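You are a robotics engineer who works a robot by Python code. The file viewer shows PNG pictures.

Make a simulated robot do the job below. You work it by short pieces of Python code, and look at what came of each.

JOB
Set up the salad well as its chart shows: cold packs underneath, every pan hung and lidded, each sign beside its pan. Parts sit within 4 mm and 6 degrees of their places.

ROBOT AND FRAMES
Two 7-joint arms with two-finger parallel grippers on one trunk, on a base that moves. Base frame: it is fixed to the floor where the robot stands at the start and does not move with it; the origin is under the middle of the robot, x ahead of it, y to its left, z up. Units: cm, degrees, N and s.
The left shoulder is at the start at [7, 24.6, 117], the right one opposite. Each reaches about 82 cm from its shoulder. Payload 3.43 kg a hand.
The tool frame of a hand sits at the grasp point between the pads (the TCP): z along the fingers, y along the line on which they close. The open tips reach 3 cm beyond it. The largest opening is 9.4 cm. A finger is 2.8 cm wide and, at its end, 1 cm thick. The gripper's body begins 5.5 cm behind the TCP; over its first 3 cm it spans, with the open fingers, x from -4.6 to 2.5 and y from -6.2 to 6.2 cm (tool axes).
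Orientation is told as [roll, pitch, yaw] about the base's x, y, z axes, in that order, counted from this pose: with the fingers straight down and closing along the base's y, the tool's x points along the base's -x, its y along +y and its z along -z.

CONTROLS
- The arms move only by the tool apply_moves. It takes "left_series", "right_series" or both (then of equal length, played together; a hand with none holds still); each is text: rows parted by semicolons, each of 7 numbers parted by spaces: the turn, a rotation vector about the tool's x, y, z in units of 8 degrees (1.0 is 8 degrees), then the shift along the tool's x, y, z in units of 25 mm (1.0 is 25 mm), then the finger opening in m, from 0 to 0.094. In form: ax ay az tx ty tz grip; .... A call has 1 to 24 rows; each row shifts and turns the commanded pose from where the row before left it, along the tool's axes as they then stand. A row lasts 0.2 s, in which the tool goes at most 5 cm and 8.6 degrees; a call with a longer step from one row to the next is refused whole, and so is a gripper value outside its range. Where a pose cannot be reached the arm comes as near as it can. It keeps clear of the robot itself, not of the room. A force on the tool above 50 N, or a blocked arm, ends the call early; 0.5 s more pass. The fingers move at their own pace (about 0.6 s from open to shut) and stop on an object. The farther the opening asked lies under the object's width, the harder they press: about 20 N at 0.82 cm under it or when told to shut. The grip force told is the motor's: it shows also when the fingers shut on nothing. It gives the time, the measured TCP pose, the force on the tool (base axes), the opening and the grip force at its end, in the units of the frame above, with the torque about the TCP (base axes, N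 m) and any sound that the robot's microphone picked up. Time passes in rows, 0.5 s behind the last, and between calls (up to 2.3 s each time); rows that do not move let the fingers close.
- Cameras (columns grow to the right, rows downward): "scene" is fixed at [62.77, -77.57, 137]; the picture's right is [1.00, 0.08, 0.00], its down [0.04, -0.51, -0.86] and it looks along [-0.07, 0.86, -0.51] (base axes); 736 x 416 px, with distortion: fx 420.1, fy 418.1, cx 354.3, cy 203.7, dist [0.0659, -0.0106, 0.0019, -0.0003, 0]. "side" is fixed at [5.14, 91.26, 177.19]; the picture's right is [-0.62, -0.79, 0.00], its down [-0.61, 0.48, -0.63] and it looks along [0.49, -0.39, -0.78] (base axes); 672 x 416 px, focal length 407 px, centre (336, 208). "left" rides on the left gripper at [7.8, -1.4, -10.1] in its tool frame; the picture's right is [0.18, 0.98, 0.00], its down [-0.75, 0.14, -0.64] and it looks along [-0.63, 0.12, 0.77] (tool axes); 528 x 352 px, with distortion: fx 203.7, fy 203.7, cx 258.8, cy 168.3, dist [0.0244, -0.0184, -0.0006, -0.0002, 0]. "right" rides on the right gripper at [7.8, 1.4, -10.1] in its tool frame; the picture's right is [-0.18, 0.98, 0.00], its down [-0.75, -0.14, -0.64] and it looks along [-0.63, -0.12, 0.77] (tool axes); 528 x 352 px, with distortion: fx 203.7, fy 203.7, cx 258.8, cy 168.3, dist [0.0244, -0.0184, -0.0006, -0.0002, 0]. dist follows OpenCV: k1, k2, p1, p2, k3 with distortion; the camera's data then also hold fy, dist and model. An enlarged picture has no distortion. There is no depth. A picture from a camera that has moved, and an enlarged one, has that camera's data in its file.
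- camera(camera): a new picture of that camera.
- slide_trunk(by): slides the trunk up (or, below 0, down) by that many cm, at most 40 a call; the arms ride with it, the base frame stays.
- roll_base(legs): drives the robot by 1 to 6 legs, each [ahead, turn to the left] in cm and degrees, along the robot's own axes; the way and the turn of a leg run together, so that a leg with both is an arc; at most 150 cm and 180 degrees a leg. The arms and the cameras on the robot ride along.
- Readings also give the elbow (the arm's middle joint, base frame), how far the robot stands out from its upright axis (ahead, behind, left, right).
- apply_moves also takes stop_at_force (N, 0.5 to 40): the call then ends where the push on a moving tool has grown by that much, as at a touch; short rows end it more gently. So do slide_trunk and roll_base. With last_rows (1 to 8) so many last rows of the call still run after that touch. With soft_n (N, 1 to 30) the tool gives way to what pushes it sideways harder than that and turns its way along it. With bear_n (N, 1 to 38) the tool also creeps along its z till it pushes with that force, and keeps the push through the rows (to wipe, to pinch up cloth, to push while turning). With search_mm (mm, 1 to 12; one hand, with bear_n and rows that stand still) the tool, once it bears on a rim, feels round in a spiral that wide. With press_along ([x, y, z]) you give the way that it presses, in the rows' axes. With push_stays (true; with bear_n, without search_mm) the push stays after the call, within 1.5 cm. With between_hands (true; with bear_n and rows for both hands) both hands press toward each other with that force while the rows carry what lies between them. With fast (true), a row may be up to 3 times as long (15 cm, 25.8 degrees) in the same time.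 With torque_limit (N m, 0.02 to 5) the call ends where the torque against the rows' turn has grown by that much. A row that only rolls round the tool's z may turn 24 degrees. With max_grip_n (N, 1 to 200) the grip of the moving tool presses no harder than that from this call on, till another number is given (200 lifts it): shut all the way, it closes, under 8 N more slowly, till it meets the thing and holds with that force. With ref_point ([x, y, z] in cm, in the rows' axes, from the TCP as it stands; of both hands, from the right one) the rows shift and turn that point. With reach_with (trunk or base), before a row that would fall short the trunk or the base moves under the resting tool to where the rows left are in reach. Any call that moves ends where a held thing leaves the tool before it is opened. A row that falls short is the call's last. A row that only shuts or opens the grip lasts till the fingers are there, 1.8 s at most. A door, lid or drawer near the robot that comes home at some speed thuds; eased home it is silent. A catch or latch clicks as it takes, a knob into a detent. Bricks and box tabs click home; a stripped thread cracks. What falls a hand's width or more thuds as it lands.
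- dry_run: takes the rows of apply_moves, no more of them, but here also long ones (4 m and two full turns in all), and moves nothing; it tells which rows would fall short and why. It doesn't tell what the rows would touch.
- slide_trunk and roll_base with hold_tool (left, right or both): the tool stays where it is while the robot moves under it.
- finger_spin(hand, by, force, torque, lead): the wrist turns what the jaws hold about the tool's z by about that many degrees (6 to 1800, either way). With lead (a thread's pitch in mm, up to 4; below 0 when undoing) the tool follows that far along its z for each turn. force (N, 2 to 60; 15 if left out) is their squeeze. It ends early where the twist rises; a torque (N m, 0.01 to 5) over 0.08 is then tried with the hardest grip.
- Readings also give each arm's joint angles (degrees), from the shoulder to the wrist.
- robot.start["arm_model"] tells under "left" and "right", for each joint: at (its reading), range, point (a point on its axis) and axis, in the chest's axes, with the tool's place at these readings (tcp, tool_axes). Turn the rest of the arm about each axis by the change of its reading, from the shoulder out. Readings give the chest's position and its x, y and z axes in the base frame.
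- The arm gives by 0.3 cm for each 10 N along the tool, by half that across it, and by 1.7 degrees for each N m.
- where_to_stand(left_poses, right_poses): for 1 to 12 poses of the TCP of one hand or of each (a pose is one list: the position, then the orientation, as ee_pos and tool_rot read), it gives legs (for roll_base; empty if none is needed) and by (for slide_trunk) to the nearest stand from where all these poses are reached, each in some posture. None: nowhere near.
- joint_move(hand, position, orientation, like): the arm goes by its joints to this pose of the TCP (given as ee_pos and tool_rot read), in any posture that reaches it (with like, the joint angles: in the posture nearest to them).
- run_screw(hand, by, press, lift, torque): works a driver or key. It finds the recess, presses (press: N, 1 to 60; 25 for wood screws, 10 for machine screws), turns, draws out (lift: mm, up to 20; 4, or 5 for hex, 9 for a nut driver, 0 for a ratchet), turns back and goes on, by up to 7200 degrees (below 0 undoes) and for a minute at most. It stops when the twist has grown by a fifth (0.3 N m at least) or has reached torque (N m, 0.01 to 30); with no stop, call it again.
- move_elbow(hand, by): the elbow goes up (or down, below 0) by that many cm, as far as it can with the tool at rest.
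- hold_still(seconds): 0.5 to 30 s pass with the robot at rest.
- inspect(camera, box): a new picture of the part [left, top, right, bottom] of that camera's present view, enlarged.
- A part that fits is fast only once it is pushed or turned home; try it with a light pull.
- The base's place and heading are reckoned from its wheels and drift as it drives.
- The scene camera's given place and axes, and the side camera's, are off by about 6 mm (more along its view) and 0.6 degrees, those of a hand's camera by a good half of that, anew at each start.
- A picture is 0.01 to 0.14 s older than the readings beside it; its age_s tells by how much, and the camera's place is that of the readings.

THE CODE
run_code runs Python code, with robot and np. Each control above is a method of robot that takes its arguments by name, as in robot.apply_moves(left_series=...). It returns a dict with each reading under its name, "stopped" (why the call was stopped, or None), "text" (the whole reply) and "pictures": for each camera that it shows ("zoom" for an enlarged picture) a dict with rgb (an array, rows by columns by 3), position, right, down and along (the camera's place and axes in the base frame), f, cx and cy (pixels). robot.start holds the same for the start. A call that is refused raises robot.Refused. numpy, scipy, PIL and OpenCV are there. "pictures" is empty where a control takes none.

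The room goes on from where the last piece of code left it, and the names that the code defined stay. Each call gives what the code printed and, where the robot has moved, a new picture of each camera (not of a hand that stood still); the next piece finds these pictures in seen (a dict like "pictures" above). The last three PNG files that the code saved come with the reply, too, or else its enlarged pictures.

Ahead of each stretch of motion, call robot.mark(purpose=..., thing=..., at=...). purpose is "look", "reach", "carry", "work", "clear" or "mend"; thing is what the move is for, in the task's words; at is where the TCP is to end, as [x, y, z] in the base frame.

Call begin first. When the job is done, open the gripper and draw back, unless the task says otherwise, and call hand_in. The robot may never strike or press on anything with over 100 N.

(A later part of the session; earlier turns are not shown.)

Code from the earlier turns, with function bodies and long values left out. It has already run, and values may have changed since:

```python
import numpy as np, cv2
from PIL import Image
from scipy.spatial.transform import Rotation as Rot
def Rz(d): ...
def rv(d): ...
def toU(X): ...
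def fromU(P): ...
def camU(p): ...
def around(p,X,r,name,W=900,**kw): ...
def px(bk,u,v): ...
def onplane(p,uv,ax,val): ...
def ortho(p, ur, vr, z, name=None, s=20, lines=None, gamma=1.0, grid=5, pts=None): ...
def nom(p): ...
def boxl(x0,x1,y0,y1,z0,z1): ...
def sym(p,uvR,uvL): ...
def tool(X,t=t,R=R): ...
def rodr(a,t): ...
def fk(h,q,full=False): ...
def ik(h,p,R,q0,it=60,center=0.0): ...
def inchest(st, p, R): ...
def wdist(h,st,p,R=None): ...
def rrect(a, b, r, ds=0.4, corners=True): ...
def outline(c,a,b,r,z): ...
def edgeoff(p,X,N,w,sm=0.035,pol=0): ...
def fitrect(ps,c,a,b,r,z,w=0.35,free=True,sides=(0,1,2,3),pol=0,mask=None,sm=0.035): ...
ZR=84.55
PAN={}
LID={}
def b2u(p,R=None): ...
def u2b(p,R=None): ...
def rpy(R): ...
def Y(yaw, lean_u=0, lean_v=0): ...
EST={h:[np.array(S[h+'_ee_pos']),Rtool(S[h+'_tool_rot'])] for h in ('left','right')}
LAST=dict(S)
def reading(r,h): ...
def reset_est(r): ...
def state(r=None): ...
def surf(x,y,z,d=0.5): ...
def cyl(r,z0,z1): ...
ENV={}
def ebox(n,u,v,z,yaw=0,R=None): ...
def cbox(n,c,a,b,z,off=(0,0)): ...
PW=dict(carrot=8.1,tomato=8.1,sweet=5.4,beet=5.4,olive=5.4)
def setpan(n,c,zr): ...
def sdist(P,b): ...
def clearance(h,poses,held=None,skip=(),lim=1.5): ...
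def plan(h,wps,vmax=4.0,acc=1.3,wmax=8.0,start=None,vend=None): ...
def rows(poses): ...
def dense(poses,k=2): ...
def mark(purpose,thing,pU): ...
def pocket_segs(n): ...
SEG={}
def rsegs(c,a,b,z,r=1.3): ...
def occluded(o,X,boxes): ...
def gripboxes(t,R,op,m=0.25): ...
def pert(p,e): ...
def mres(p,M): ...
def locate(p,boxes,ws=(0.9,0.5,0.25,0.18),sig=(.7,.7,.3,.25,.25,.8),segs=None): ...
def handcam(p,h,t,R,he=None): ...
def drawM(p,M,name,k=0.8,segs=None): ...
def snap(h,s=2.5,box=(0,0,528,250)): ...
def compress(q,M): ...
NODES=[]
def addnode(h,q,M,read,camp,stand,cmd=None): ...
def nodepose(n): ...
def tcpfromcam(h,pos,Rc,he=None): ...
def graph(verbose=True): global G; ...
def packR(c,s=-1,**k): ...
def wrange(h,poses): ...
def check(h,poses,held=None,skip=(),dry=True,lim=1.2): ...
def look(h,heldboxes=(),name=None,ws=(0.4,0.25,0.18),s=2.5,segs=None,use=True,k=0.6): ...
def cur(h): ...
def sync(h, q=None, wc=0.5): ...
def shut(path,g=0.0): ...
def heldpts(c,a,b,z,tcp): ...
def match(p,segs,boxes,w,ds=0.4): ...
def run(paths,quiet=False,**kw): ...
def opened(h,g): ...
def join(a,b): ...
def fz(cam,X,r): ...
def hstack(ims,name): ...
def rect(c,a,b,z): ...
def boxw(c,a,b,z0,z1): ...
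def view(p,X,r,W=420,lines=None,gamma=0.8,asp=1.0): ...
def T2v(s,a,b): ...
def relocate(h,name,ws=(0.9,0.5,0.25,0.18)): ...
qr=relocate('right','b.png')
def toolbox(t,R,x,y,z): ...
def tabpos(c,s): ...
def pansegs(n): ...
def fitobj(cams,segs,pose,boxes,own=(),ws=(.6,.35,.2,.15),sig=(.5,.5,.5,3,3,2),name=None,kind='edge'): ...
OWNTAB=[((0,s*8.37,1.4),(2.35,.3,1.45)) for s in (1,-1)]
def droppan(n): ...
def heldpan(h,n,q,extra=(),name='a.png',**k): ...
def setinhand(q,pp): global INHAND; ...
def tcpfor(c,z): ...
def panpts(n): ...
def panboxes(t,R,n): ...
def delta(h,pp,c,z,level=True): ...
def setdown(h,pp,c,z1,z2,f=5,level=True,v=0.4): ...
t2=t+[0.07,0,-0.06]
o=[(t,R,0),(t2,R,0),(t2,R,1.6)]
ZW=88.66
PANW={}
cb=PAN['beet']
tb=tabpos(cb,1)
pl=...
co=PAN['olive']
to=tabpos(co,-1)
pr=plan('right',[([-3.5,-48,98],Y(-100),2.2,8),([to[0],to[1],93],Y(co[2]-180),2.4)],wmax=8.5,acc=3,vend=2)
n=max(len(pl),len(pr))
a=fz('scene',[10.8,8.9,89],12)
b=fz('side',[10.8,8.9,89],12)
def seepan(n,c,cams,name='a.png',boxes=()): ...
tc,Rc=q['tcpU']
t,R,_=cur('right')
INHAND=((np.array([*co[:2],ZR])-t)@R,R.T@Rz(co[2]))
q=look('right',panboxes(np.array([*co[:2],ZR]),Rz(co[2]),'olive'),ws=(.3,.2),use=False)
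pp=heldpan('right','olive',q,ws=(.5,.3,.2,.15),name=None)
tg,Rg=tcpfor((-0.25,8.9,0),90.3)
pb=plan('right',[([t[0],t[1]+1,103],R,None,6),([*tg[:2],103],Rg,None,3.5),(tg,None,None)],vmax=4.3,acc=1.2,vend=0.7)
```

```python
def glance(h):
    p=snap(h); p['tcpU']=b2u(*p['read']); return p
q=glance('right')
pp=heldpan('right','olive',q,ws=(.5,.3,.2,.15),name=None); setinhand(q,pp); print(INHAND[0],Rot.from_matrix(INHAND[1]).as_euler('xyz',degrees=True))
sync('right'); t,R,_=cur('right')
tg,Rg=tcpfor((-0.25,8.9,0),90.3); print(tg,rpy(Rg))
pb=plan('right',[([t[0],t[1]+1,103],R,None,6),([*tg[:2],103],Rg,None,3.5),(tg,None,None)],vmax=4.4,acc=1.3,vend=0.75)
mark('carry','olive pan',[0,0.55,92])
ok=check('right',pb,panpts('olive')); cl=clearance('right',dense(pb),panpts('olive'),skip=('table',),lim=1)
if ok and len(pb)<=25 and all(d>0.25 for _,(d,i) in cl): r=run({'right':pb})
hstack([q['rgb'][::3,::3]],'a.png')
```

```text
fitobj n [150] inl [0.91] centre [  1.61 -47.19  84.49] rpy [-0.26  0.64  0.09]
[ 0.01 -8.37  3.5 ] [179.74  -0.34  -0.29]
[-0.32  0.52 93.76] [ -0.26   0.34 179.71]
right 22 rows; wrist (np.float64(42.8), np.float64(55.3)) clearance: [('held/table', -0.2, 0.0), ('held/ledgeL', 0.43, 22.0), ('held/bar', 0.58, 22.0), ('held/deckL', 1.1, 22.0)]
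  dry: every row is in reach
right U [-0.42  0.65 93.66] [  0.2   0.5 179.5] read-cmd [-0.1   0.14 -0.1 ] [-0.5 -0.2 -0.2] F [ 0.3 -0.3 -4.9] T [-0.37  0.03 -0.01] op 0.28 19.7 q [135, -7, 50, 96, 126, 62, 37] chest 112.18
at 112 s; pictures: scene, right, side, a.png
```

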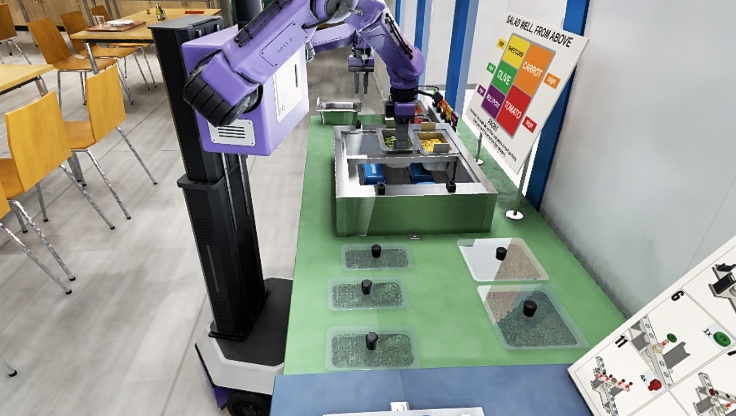

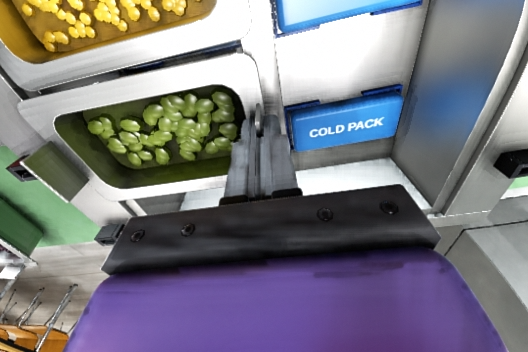

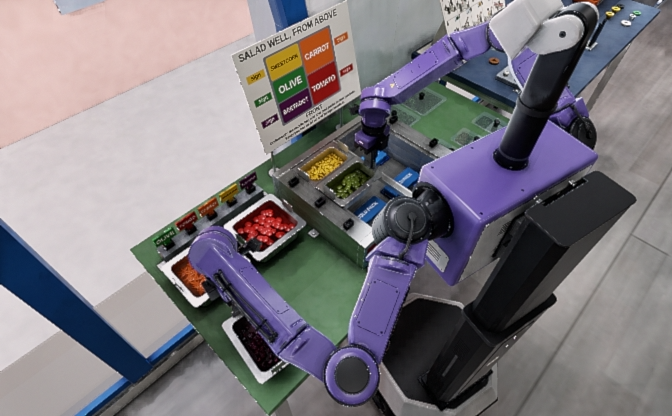

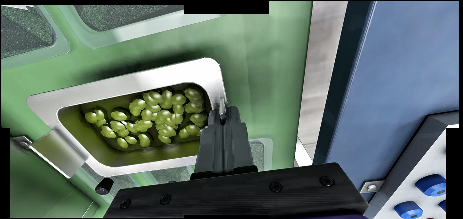

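```python
t,R=b2u(*reading(LAST,'right')); hb=panboxes(t+R@INHAND[0],R@INHAND[1],'olive')
q=look('right',hb,ws=(.3,.2,.15))
a=fz('scene',[5,8.9,90],14); b=fz('side',[5,8.9,90],15)
gb=gripboxes(t,R,.3,.4)+hb
for cams in ([q],[a],[b]): seepan('sweet',PANW['sweet'],cams,name=None,boxes=gb)
ps=seepan('sweet',PANW['sweet'],[q,a,b],name='b.png',boxes=gb)
pp=heldpan('right','olive',q,name=None,ws=(.35,.2,.15))
pp2=heldpan('right','olive',q,[a,b],ws=(.35,.2,.15))
```

```text
locate: n 160 inl 0.76 shift [-0.03 -0.13 -0.03  0.17 -0.17  0.09]
 graph cost 35.7 nodes 16 G [-70.46 -19.29  -7.69   0.02] HE [ 0.44 -0.36 -0.17 -0.04 -0.17 -0.06] [-0.08 -0.21 -0.05  0.31 -0.19  0.35] sd [0.03 0.02 0.1 ] [0.03 0.02 0.1 ] last noise [ 0.06 -0.01 -0.07  0.06 -0.08  0.04]
 TCP by camera [-0.44  0.54 93.62] [  0.04   0.65 179.58] | read [-0.4   0.64 93.66] | camread [-0.58  0.5  93.74] | cmd [-0.31  0.51 93.76] [ -0.26   0.34 179.72]
 fitobj n [94] inl [0.84] centre [10.76  8.92 88.66] rpy [ 0.   -0.    0.57]
 fitobj n [174] inl [0.85] centre [10.8   9.09 88.66] rpy [ 0.01 -0.01  0.46]
 fitobj n [178] inl [0.85] centre [10.86  8.66 88.66] rpy [ 0.   -0.01  0.37]
 fitobj n [92, 174, 178] inl [0.62, 0.93, 0.75] centre [10.78  8.81 88.71] rpy [ 0.01 -0.01  0.52]
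 fitobj n [151] inl [0.97] centre [-0.26  8.92 90.1 ] rpy [-0.88 -0.19 -0.24]
 fitobj n [150, 163, 204] inl [0.91, 0.96, 0.74] centre [-0.27  8.99 90.07] rpy [-1.   -0.48 -0.47]
at 112 s; pictures: none, as the robot has not moved
```

```python
ZW=88.73
ppm=((pp[0]+pp2[0])/2,Rot.from_matrix([pp[1],pp2[1]]).mean().as_matrix())
r=setdown('right',ppm,(-0.24,8.95,0),89.65,88.35)
setinhand(q,ppm)
def checkheld(h,n,X,cams=('scene','side'),name='a.png',rad=14):
    t,R=b2u(*reading(LAST,h)); hb=panboxes(t+R@INHAND[0],R@INHAND[1],n)
    q=look(h,hb,ws=(.3,.2,.15),use=False); cs=[fz(c,X,rad) for c in cams]
    return q,cs,heldpan(h,n,q,cs,ws=(.3,.2,.15),name=name),gripboxes(t,R,.3,.4)+hb
q,cs,pp,gb=checkheld('right','olive',[5,8.9,89],name=None)
ps=seepan('sweet',PANW['sweet'],[q]+cs,name=None,boxes=gb)
_=ortho(cs[1],[-8,18],[-2,19],ZW,'a.png',s=32,grid=2)
```

```text
right U [-0.2   0.59 92.28] [  -2.    -0.1 -179.9] read-cmd [0.01 0.14 0.  ] [0.8 0.1 0. ] F [ 0.  -1.2 -2.7] T [ 0.06 -0.02 -0.06] op 0.28 19.6 q [132, -6, 49, 96, 125, 60, 37] chest 112.17
  | stopped in row 7 (right hand): the force on the tool changed by as much as was asked; the commanded pose now lies on the row's line, as far along as the tool got
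 went down 1.48 -> object z 88.74
 locate: n 130 inl 0.72 shift [-0.04  0.02  0.07  0.19 -0.15 -0.08]
 TCP by camera [-0.21  0.65 92.33] [  -2.19    0.05 -179.97] | read [-0.2   0.59 92.28] | camread [-0.58  0.5  93.74] | cmd [-0.21  0.45 92.28] [  -1.2     0.01 -179.93]
 fitobj n [150, 174, 209] inl [0.83, 0.82, 0.74] centre [-0.18  9.15 89.13] rpy [1.95 0.03 0.02]
 fitobj n [56, 165, 180] inl [0.71, 0.9, 0.77] centre [10.76  8.83 88.75] rpy [ 0.03 -0.01  0.55]
at 114 s; pictures: scene, right, side, a.png
```

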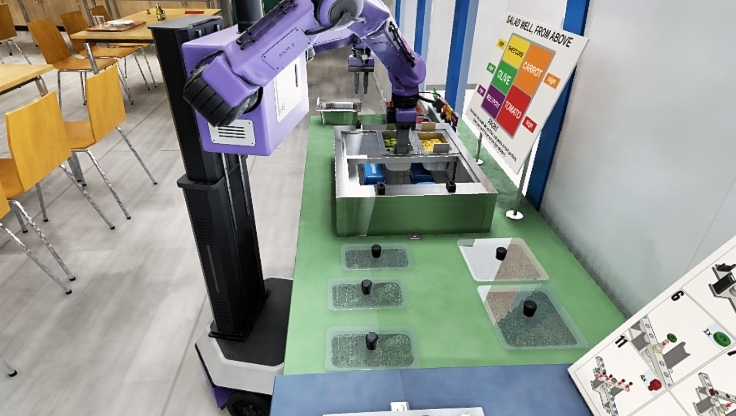

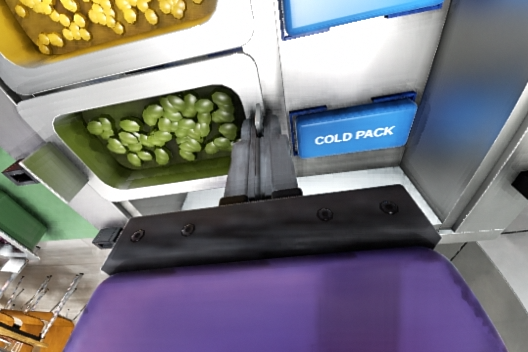

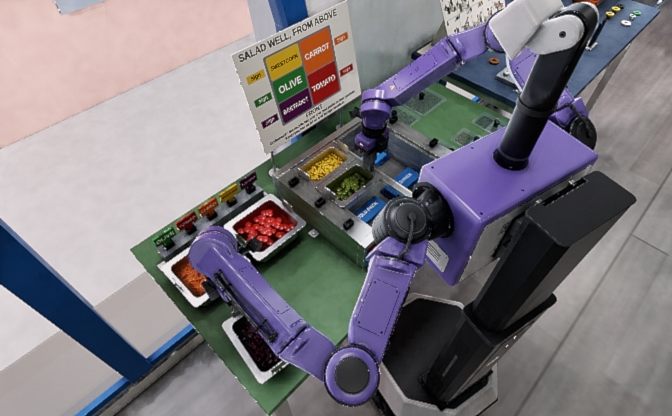

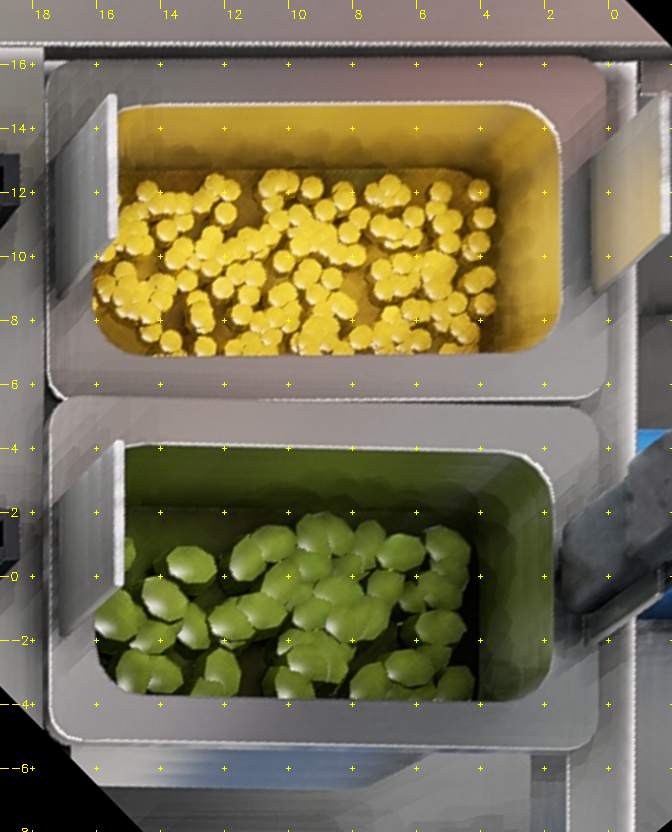

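```python
t,R,_=cur('right'); mark('mend','olive pan',[-0.2,0.3,92.1])
pa=plan('right',[(t+[0,-0.27,0.03],None,None,0.03),(t+[0,-0.27,-0.3],None,None)],vmax=0.2,acc=0.2)
r=run({'right':pa},stop_at_force=6)
q,cs,pp,gb=checkheld('right','olive',[5,8.9,89],name=None)
_=ortho(cs[1],[-8,18],[-2,19],ZW,'a.png',s=24,grid=2)
```

```text
right U [-0.14  0.29 92.25] [  -1.    0. -180.] read-cmd [ 0.07 -0.01 -0.04] [-0.2  0.  -0.1] F [-0.5 -0.4 -3.7] T [-0.36 -0.03  0.  ] op 0.28 20.4 q [132, -7, 49, 96, 125, 60, 37] chest 112.17
  | stopped in row 5 (right hand): the force on the tool changed by as much as was asked; the commanded pose now lies on the row's line, as far along as the tool got
 locate: n 142 inl 0.85 shift [-0.21  0.14  0.01 -0.17 -0.2  -0.07]
 TCP by camera [-0.31  0.41 92.23] [ -0.83   0.2  179.94] | read [-0.14  0.29 92.25] | camread [-0.58  0.5  93.74] | cmd [-0.21  0.29 92.29] [  -1.2     0.01 -179.93]
 fitobj n [150, 180, 208] inl [0.87, 0.99, 0.75] centre [-0.24  8.76 88.82] rpy [ 0.57 -0.18 -0.06]
at 116 s; pictures: scene, side, a.png
```

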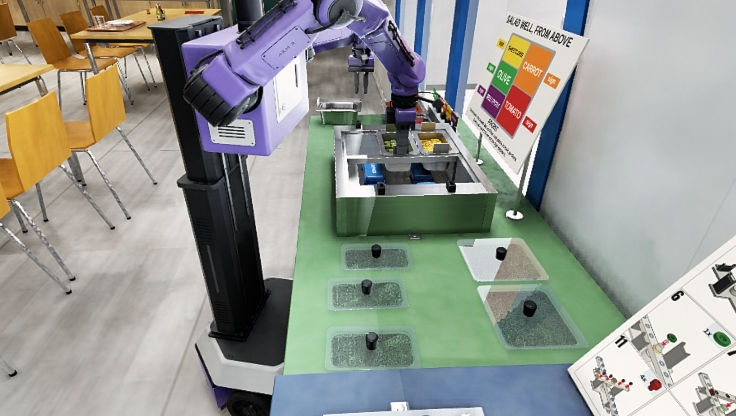

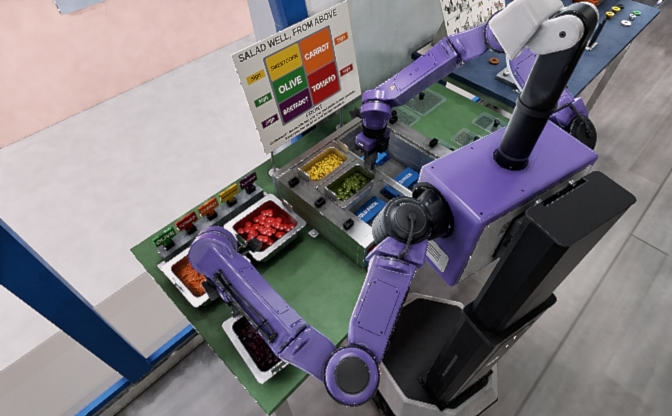

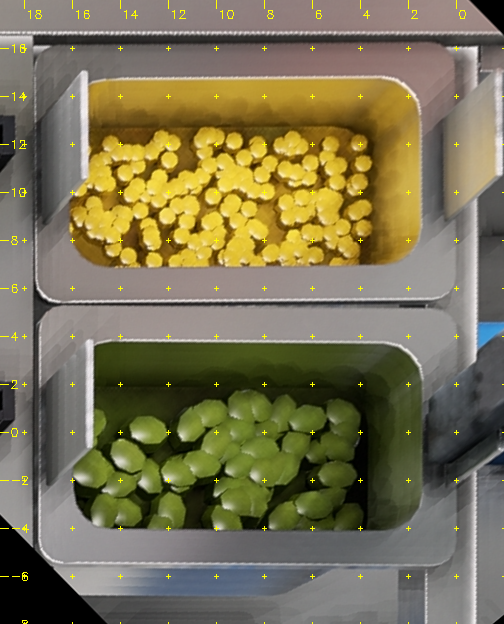

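```python
t,R,_=cur('right'); mark('work','olive pan',[0.2,0.55,92.2])
D=rv([-0.8,0.15,0]); pv=np.array([-0.24,0.3,88.6]); t1=pv+D@(t-pv); R1=D@R
pa=plan('right',[(t1+[0.05,0.05,-0.02],R1,None,0.02),(t1+[0.43,0.2,-0.02],None,None)],vmax=0.15,acc=0.15)
r=run({'right':pa},stop_at_force=9)
q,cs,pp,gb=checkheld('right','olive',[5,8.9,89],name=None)
ps=seepan('sweet',PANW['sweet'],[q]+cs,name=None,boxes=gb)
_=ortho(cs[1],[-8,18],[-2,19],ZW,'a.png',s=24,grid=2)
```

```text
right U [ 0.25  0.69 92.29] [  -0.2   -0.1 -179.8] read-cmd [0.02 0.14 0.02] [-0.2 -0.   0.1] F [-1.4 -2.4 -3.7] T [-0.43  0.05  0.05] op 0.28 19.8 q [132, -8, 49, 94, 125, 62, 36] chest 112.18
 locate: n 139 inl 0.85 shift [-0.14  0.02  0.03 -0.11 -0.21 -0.13]
 TCP by camera [ 0.14  0.71 92.28] [  -0.09    0.11 -179.92] | read [ 0.25  0.69 92.29] | camread [-0.58  0.5  93.74] | cmd [ 0.23  0.54 92.27] [  -0.4    -0.14 -179.93]
 fitobj n [147, 180, 207] inl [0.9, 0.92, 0.82] centre [ 0.19  8.96 88.76] rpy [0.06 0.13 0.19]
 fitobj n [90, 173, 227] inl [0.47, 0.93, 0.84] centre [10.91  8.86 88.73] rpy [0.01 0.01 0.14]
at 117 s; pictures: scene, right, side, a.png
```

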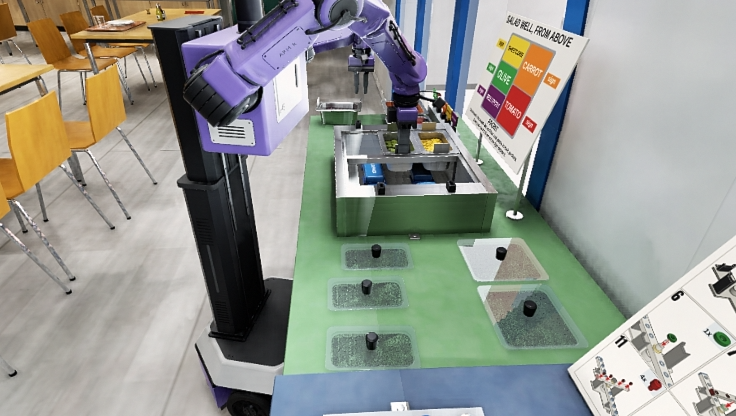

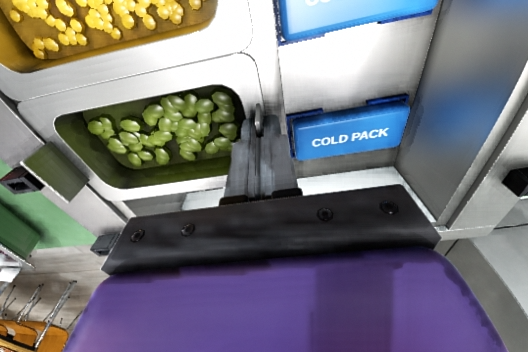

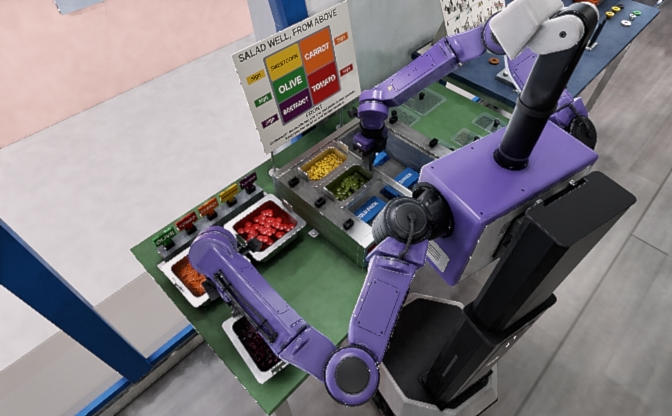

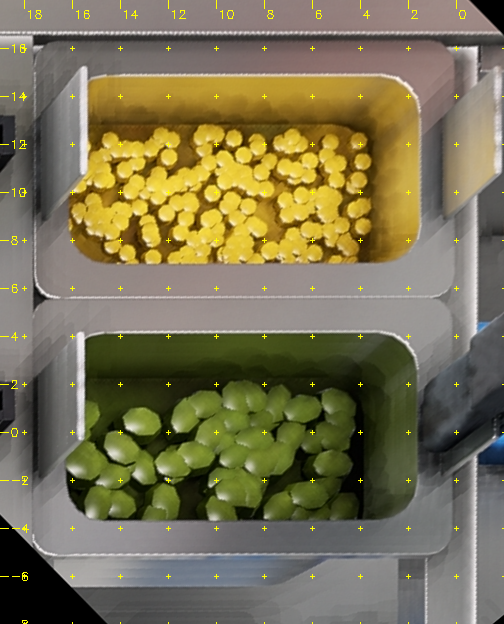

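```python
PANW['sweet']=np.array([10.92,8.86,0.1]); PANW['olive']=np.array([0.18,8.95,0.15])
def addpan(n):
    c=PANW[n]; setpan(n,c,ZW); SEG['pan_'+n]=('edge',rsegs(c,PW[n]-1.52,7.28,ZW,1.6))
addpan('sweet'); addpan('olive')
ql=look('left',ws=(.4,.25,.18),use=False); sync('left',ql)
EST['right']=list(u2b([0.2,0.66,92.28],b2u(*reading(LAST,'right'))[1]))
o=opened('right',1.6); t=o[0][0]; k=LID['k1']
pr=join(o,plan('right',[([t[0],t[1],100],None,2,4),([k[0],k[1],96],Y(k[2]-270),4.2,6),([k[0],k[1],86],None,4.2)],start=o[-1],vmax=4.3))
check('right',pr,dry=False)
pl=plan('left',[([tb[0],tb[1],91],Y(cb[2]+180),2.4,0.5),([tb[0],tb[1],87.8],None,2.4)],vmax=1.2); pl=[pl[0]]*(len(pr)-len(pl)-1)+shut(pl); check('left',pl,dry=False)
tx=robot.dry_run(left_series=rows(pl),right_series=rows(pr))['text']; print(tx)
if tx.startswith('every'):
    mark('reach','beetroot pan',[tb[0],tb[1],87.8]); r=run({'left':pl,'right':pr})
    t,R,_=cur('left'); INHAND=((np.array([*cb[:2],ZR])-t)@R,R.T@Rz(cb[2])); droppan('beet')
    q=glance('left'); pp=heldpan('left','beet',q,ws=(.5,.3,.2,.15),name=None); setinhand(q,pp); print(INHAND[0])
    b=fz('side',[5,8.9,89],15)
    for n in ('sweet','olive'): seepan(n,PANW[n],[b],name=None)
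    _=ortho(b,[-8,18],[-2,19],ZW,'a.png',s=16,grid=2)
```

```text
locate: n 289 inl 0.97 shift [0.04 0.03 0.23 0.1  0.08 0.08]
 TCP by camera [-7.48 55.65 92.98] [ 0.09 -0.19 82.79] | read [-7.49 55.6  92.74] | camread [-0.58  0.5  93.74] | cmd [-7.72 55.29 92.5 ] [ 0.    0.   83.08]
right 22 rows; wrist (np.float64(35.7), np.float64(46.9)) clearance: [('fing/tab-1_olive', -0.07, 0.0), ('fing/pan_olive', 0.55, 0.5), ('fing/panb_olive', 0.8, 0.0), ('fing/bar', 0.87, 0.0)]
left 22 rows; wrist (np.float64(36.1), np.float64(36.4)) clearance: [('fing/tab1_beet', -0.15, 22.0), ('fing/pan_beet', 0.25, 21.0), ('fing/panb_beet', 0.5, 21.0)]
every row is in reach
left U [-7.75 55.26 87.9 ] [-0.1 -0.1 82.8] read-cmd [-0.04 -0.07  0.1 ] [ 0.1 -0.1 -0.2] F [0.8 0.6 1. ] T [ 0.01 -0.02  0.06] op 0.29 20.3 q [114, 137, 72, 120, 33, 120, -140] chest 112.16
right U [-13.25 -56.21  85.85] [ -0.1   0.2 178. ] read-cmd [ 0.04  0.01 -0.15] [ 0.1 -0.2 -0.1] F [0.2 0.1 0.7] T [0.01 0.02 0.01] op 4.2 0.1 q [155, 54, -14, 99, 111, 56, -29] chest 112.16
 fitobj n [179] inl [0.76] centre [-16.06  56.27  84.32] rpy [ -0.28  -0.25 -97.32]
[0.05 8.38 3.57]
 fitobj n [228] inl [0.92] centre [10.96  8.74 88.73] rpy [0.01 0.02 0.12]
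 fitobj n [221] inl [0.86] centre [ 0.24  9.   88.73] rpy [0.02 0.   0.13]
at 123 s; pictures: scene, right, left, side, a.png
```

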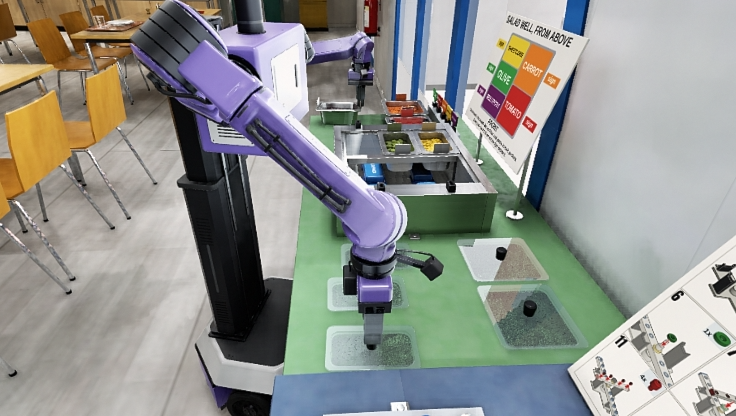

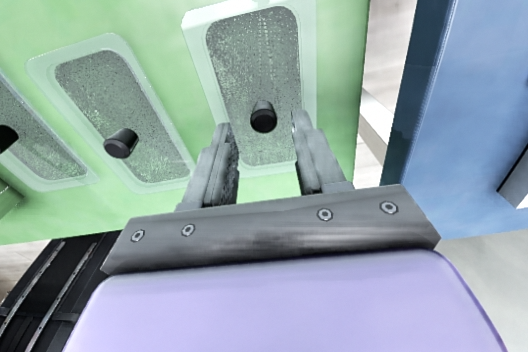

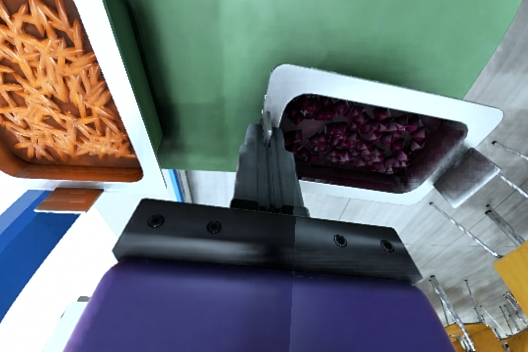

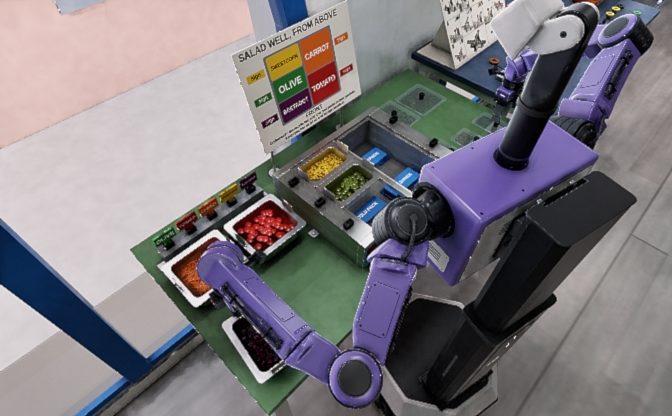

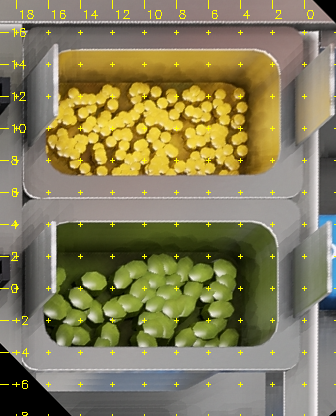

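```python
sync('left'); t,R,_=cur('left')
tg,Rg=tcpfor((-10.6,8.88,-180),90.3); print(tg,rpy(Rg))
pb=plan('left',[([t[0]+1.5,t[1]-1,104],R,None,6),([0.5,27,104.5],Y(38),None,16),([*tg[:2],103.5],Rg,None,3.5),(tg,None,None)],vmax=4.5,acc=1.3,vend=0.75)
mark('carry','beetroot pan',[-10.8,0.55,92.2])
ok=check('left',pb,panpts('beet')); cl=clearance('left',dense(pb),panpts('beet'),skip=('table',),lim=1)
if ok and len(pb)<=25 and all(d>0.25 for _,(d,i) in cl):
    r=run({'left':pb})
    q,cs,pp,gb=checkheld('left','beet',[-8,8.9,90],cams=('scene',))
    pp1=heldpan('left','beet',q,name=None,ws=(.35,.2,.15))
    for cams in ([q],cs): seepan('olive',PANW['olive'],cams,name=None,boxes=gb)
```

```text
[-10.55   0.52  93.92] [-0.38 -0.35  0.13]
left 22 rows; wrist (np.float64(29.3), np.float64(36.5)) clearance: [('held/table', -0.34, 0.0), ('held/ledgeL', 0.45, 22.0), ('held/bar', 0.56, 22.0), ('held/ledgeF', 0.83, 22.0), ('held/deckL', 1.1, 22.0), ('held/wallF', 1.14, 22.0)]
  dry: every row is in reach
left U [-10.6    0.54  94.09] [-0.7 -0.3  0. ] read-cmd [-0.05  0.01  0.17] [-0.3  0.  -0.1] F [-0.3  0.8 -4.6] T [-0.37 -0.03 -0.07] op 0.29 19.9 q [91, 33, 91, 131, 56, 110, -104] chest 111.97
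 locate: n 473 inl 0.89 shift [ 0.06 -0.12 -0.22  0.11 -0.09  0.26]
 TCP by camera [-10.53   0.47  93.88] [-0.59 -0.39  0.27] | read [-10.6    0.54  94.09] | camread [-0.58  0.5  93.74] | cmd [-10.55   0.52  93.92] [-0.38 -0.35  0.13]
 fitobj n [172, 186] inl [0.62, 0.88] centre [-10.75   8.51  90.52] rpy [   0.69   -0.78 -179.59]
 fitobj n [174] inl [0.91] centre [-10.59   8.87  90.2 ] rpy [   0.62    1.07 -179.78]
 fitobj n [0] inl [0] centre [ 0.18  8.95 88.73] rpy [0.   0.   0.15]
 fitobj n [183] inl [0.93] centre [ 0.18  8.9  88.73] rpy [0.01 0.01 0.15]
at 128 s; pictures: scene, left, side, a.png
```

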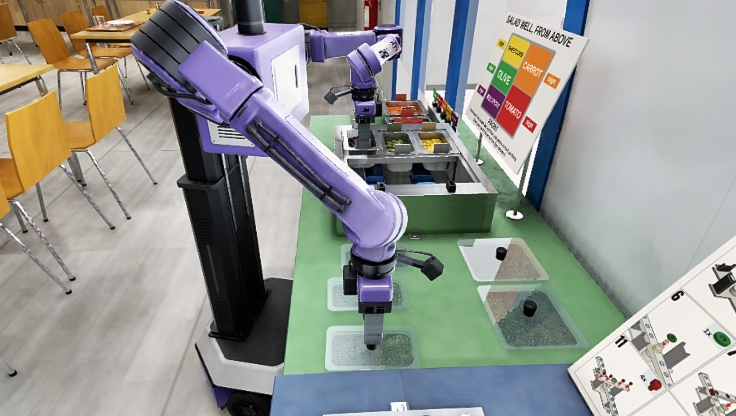

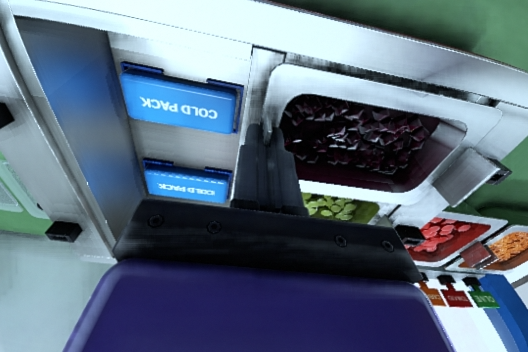

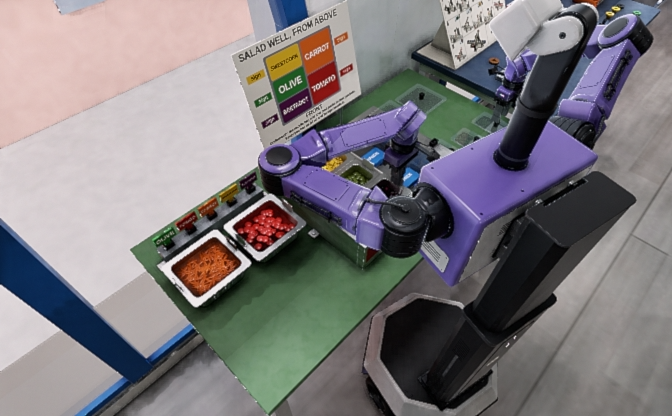

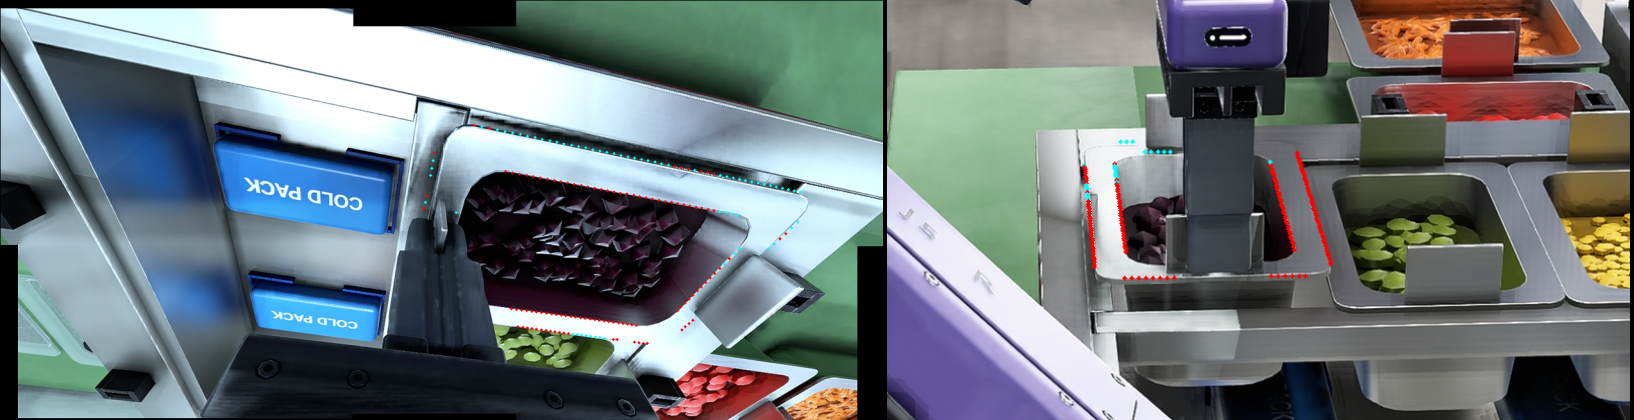

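```python
Ld=[rect((0,0,0),16.36,17.86,0),rect((0,0,0),18.49,22.95,0)]
ct=np.array([-10.7,8.8,0]); Lr=[outline(ct,5.38,8.78,1.2,0),outline(ct,3.88,7.28,1.5,0)]
hstack([ortho(q,[-20,-3],[-3,20],88.96,s=24,lines=Ld,grid=1),ortho(q,[-20,-3],[-3,20],90.3,s=24,lines=Lr,grid=1)],'a.png')
hstack([ortho(cs[0],[-20,-3],[-3,20],88.96,s=24,lines=Ld,grid=1),ortho(cs[0],[-20,-3],[-3,20],90.3,s=24,lines=Lr,grid=1)],'b.png')
t,R=q['tcpU']
for z in (90.2,90.4): fitobj(cs,pansegs('beet'),(np.array([-10.7,8.8,z]),Rz(180)),gripboxes(t,R,.3,.4)+list(ENV.values()),OWNTAB,ws=(.3,.2,.15),sig=(.3,.3,.01,.03,.5,1))
```

```text
fitobj n [185] inl [0.93] centre [-10.72   8.92  90.2 ] rpy [   0.01    0.54 -179.43]
 fitobj n [187] inl [0.82] centre [-10.76   9.04  90.4 ] rpy [  -0.     -0.21 -179.36]
at 128 s; pictures: a.png, b.png
```

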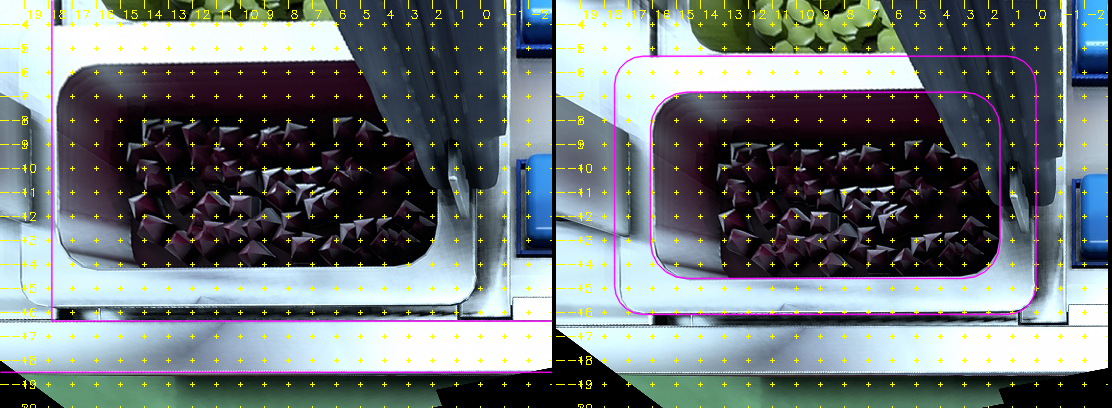

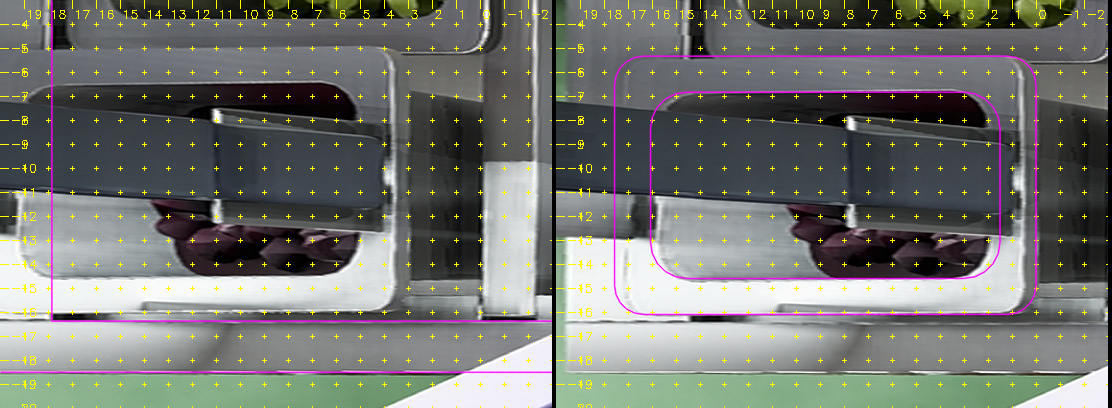

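```python
ppm=(np.array([-10.7,8.8,90.35]),Rz(180.45)@rv([1.1,0,0])); setinhand(q,ppm)
r=setdown('left',ppm,(-10.78,8.78,180.05),89.65,88.35)
q,cs,pp,gb=checkheld('left','beet',[-8,8.9,89],cams=('scene',),name=None)
ct=np.array([-10.78,8.8,0]); Lr=[outline(ct,5.38,8.78,1.2,0),outline(ct,3.88,7.28,1.5,0)]
hstack([ortho(p,[-19,-3],[-3,20],ZW,s=24,lines=Lr,grid=1) for p in (q,cs[0])],'a.png')
```

```text
left U [-10.65   0.26  92.31] [ 0.8 -0.1 -0.2] read-cmd [ 0.04 -0.17  0.01] [0.1 0.2 0.1] F [-0.6  0.4 -4.5] T [-0.38 -0.01  0.04] op 0.29 20.3 q [90, 31, 89, 130, 54, 109, -103] chest 111.96
  | stopped in row 7 (left hand): the force on the tool changed by as much as was asked; the commanded pose now lies on the row's line, as far along as the tool got
 went down 1.62 -> object z 88.89
 locate: n 438 inl 0.90 shift [ 0.03 -0.28 -0.28  0.16 -0.34  0.27]
 TCP by camera [-10.57   0.05  92.08] [ 0.96 -0.44  0.07] | read [-10.65   0.26  92.31] | camread [-0.58  0.5  93.74] | cmd [-10.69   0.44  92.3 ] [ 0.72 -0.34 -0.28]
 fitobj n [181, 190] inl [0.89, 0.76] centre [-10.68   8.49  88.82] rpy [ -0.09  -0.58 179.8 ]
at 130 s; pictures: scene, left, side, a.png
```

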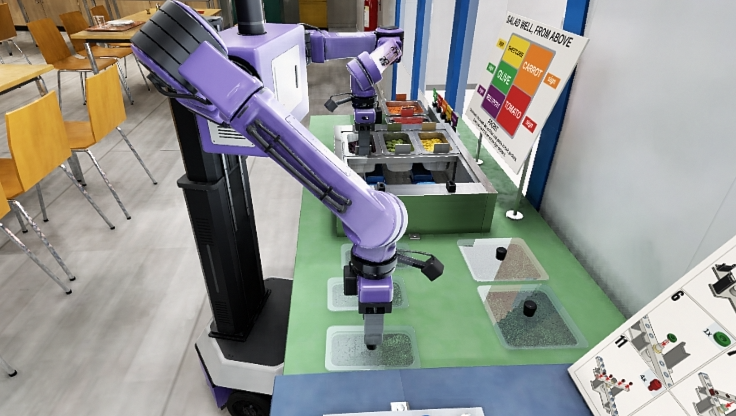

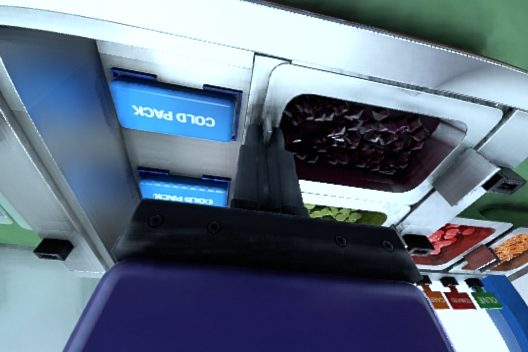

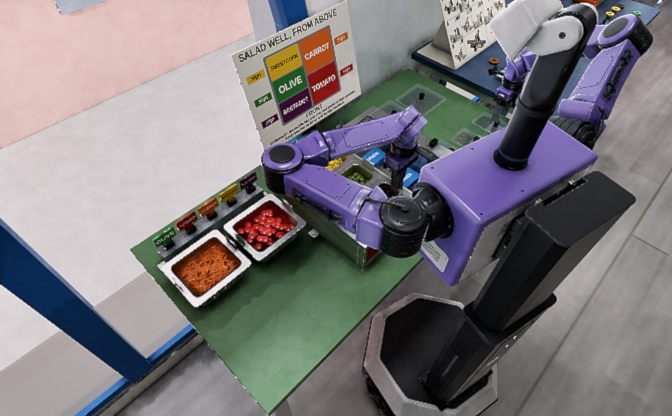

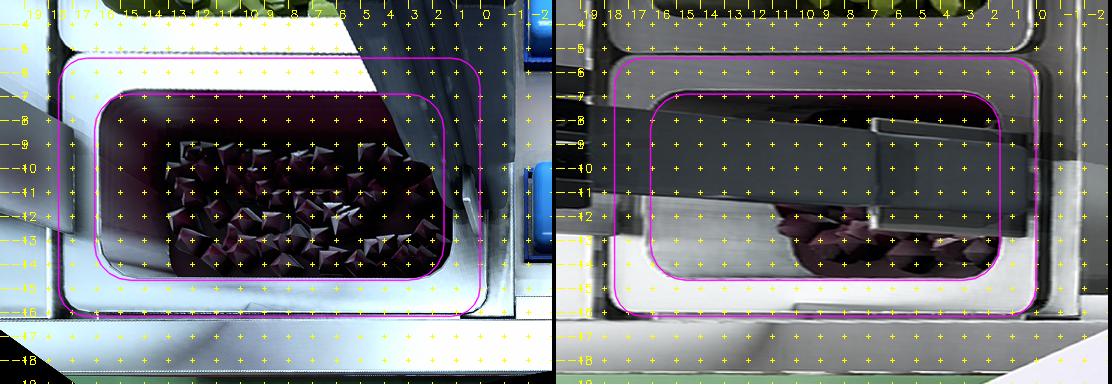

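```python
t,R,_=cur('left'); mark('carry','beetroot pan',[-10.8,0.6,92.1])
pa=plan('left',[(t+[-0.1,0.4,0.02],Rz(0.15)@R,None,0.05),(t+[-0.1,0.42,-0.35],None,None)],vmax=0.2,acc=0.2)
r=run({'left':pa},stop_at_force=6)
q,cs,pp,gb=checkheld('left','beet',[-8,8.9,89],cams=('scene',),name=None)
ct=np.array([-10.78,8.9,0]); Lr=[outline(ct,5.38,8.78,1.2,0),outline(ct,3.88,7.28,1.5,0)]
hstack([ortho(p,[-19,-3],[-3,20],ZW,s=24,lines=Lr,grid=1) for p in (q,cs[0])],'a.png')
```

```text
left U [-10.68   0.71  92.27] [ 0.7 -0.1 -0.1] read-cmd [ 0.11 -0.15  0.32] [-0.   0.2  0. ] F [ 1.9 -0.5 -0.3] T [-0.36  0.06  0.03] op 0.29 19.9 q [90, 32, 88, 130, 54, 109, -103] chest 111.98
 locate: n 462 inl 0.85 shift [-0.13 -0.15 -0.1   0.01 -0.18  0.16]
 TCP by camera [-10.79   0.59  92.19] [ 0.71 -0.28  0.07] | read [-10.68   0.71  92.27] | camread [-0.58  0.5  93.74] | cmd [-10.79   0.86  91.95] [ 0.72 -0.34 -0.13]
 fitobj n [181, 190] inl [0.86, 0.85] centre [-10.92   8.95  88.88] rpy [ -0.68  -0.58 179.81]
at 131 s; pictures: scene, side, a.png
```

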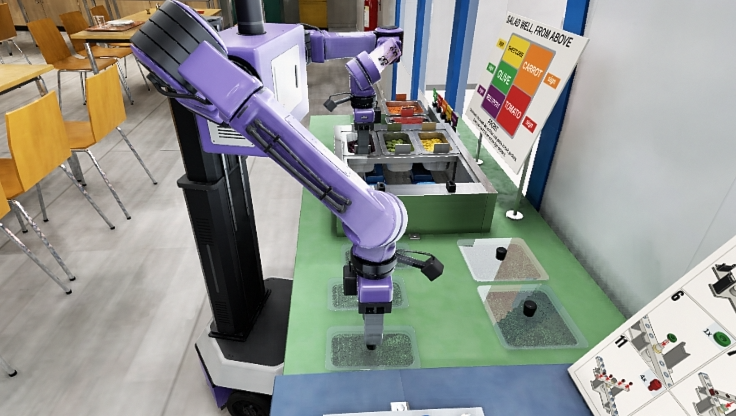

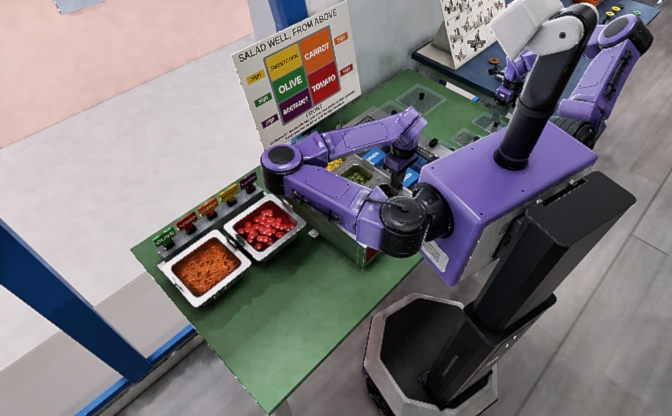

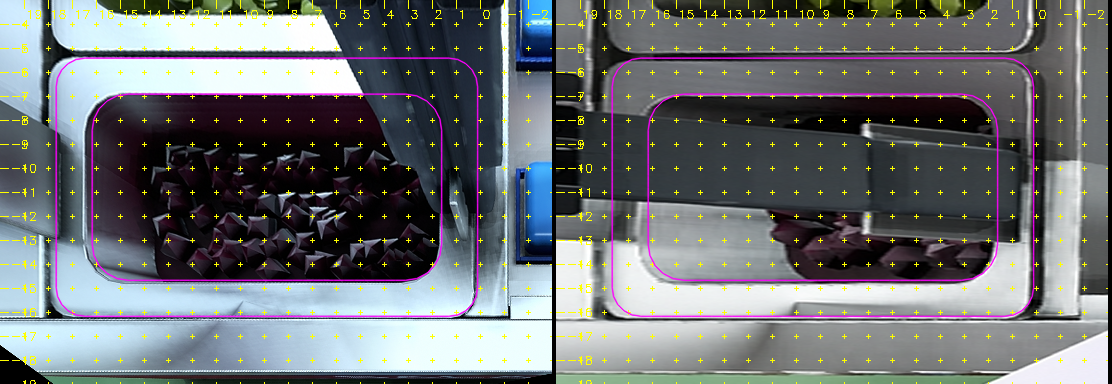

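```python
t,R,_=cur('left'); D=rv([-0.7,0,0]); pv=np.array([-10.8,0.5,88.5]); t1=pv+D@(t-pv)+[0.03,-0.03,0.1]; R1=D@R
o=[(t,R,0),(t1,R1,0),(t1,R1,1.6)]
PANW['beet']=np.array([-10.85,8.93,0]); addpan('beet')
cc=PAN['carrot']; tc=tabpos(cc,-1)
off=b2u(reading(LAST,'left')[0])*0.4+0.6*q['tcpU'][0]-t; off[2]=0.1; print('offset',off)
pl=join(o,plan('left',[([t1[0],t1[1],99],None,1.6,4),(np.array([tc[0],tc[1],97])-off,Y(cc[2]),1.5,3),(np.array([tc[0],tc[1],91.3])-off,None,1.5)],start=o[-1],vmax=4.3))
mark('clear','beetroot pan',[t1[0],t1[1],99])
if check('left',pl):
    mark('reach','carrot pan',[tc[0],tc[1],87.8]); r=run({'left':pl})
    ql=look('left',ws=(.4,.25,.18),use=False,name='b.png')
    a=fz('scene',[-5,8.9,89],18); b=fz('side',[-5,8.9,89],18)
    for n in ('sweet','olive','beet'): seepan(n,PANW[n],[a],name=None)
    Image.fromarray(a['rgb']).save('a.png')
```

```text
offset [ 0.05 -0.22  0.1 ]
left 20 rows; wrist (np.float64(27.7), np.float64(42.9)) clearance: [('fing/tab-1_beet', -0.15, 0.0), ('fing/pan_beet', 0.2, 0.0), ('fing/panb_beet', 0.47, 0.0), ('fing/bar', 0.53, 0.0), ('fing/tab-1_carrot', 1.02, 20.0)]
  dry: left hand would fall short: row 14, 15, 16, 17 (row 14: joint 3, 7 at its end (1 is at the shoulder); short by 1.0 cm and 0.0 degrees; another posture of the arm reaches the last pose; with reach_with the robot looks for a place from which the rows are in reach)
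at 131 s; pictures: scene, side
```

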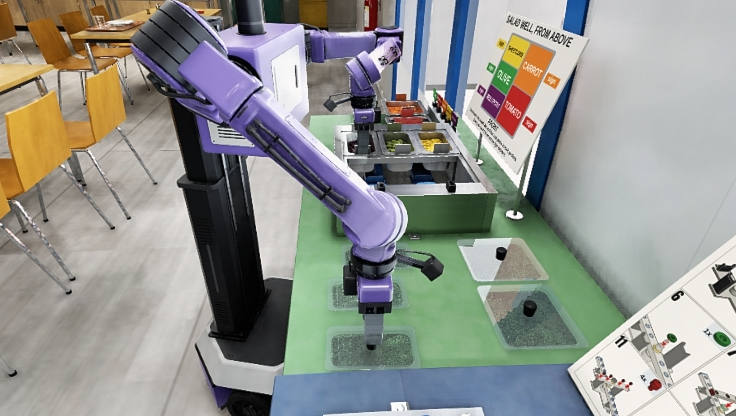

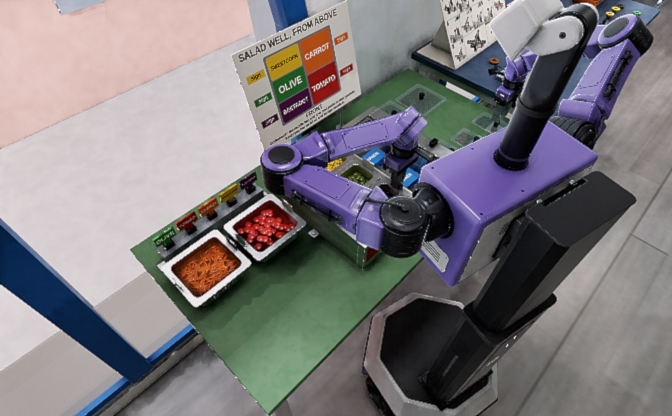

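```python
pl=join(o,plan('left',[([t1[0],t1[1],98],Y(5),1.6,3),([3,26,99],Y(95),1.6,10),(np.array([tc[0],tc[1],95])-off,Y(152),1.5)],start=o[-1],vmax=4.3,wmax=8.5,acc=1.8,vend=1.5))
if check('left',pl) and len(pl)<=25:
    mark('reach','carrot pan',[tc[0],tc[1],87.8]); r=run({'left':pl})
    ql=look('left',ws=(.4,.25,.18),use=False)
    a=fz('scene',[-5,8.9,89],18)
    for n in ('sweet','olive','beet'): seepan(n,PANW[n],[a],name=None)
    Image.fromarray(a['rgb']).save('a.png')
```

```text
left 23 rows; wrist (np.float64(28.9), np.float64(42.9)) clearance: [('fing/tab-1_beet', -0.15, 0.0), ('fing/pan_beet', 0.2, 0.0), ('fing/panb_beet', 0.47, 0.0), ('fing/bar', 0.53, 0.0)]
  dry: every row is in reach
left U [ 9.22 45.47 94.84] [  0.2  -0.3 151.8] read-cmd [ 0.02 -0.1  -0.06] [-0.   0.4 -0.2] F [-0.2 -0.1 -0.1] T [-0.   -0.01  0.  ] op 1.57 0.1 q [95, 97, 88, 104, 52, 115, -45] chest 111.97
 locate: n 444 inl 0.92 shift [-0.01  0.    0.06  0.32 -0.3   0.14]
 TCP by camera [ 9.26 45.51 94.87] [ -0.22  -0.19 151.95] | read [ 9.22 45.47 94.84] | camread [-0.58  0.5  93.74] | cmd [ 9.2  45.57 94.9 ] [  0.   0. 152.]
 fitobj n [123] inl [0.93] centre [10.9   9.04 88.73] rpy [ 0.   -0.    0.12]
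 fitobj n [227] inl [0.94] centre [ 0.19  8.91 88.73] rpy [0.02 0.01 0.14]
 fitobj n [226] inl [0.82] centre [-10.91   9.01  88.73] rpy [ 0.01 -0.   -0.19]
at 136 s; pictures: scene, left, side, a.png
```

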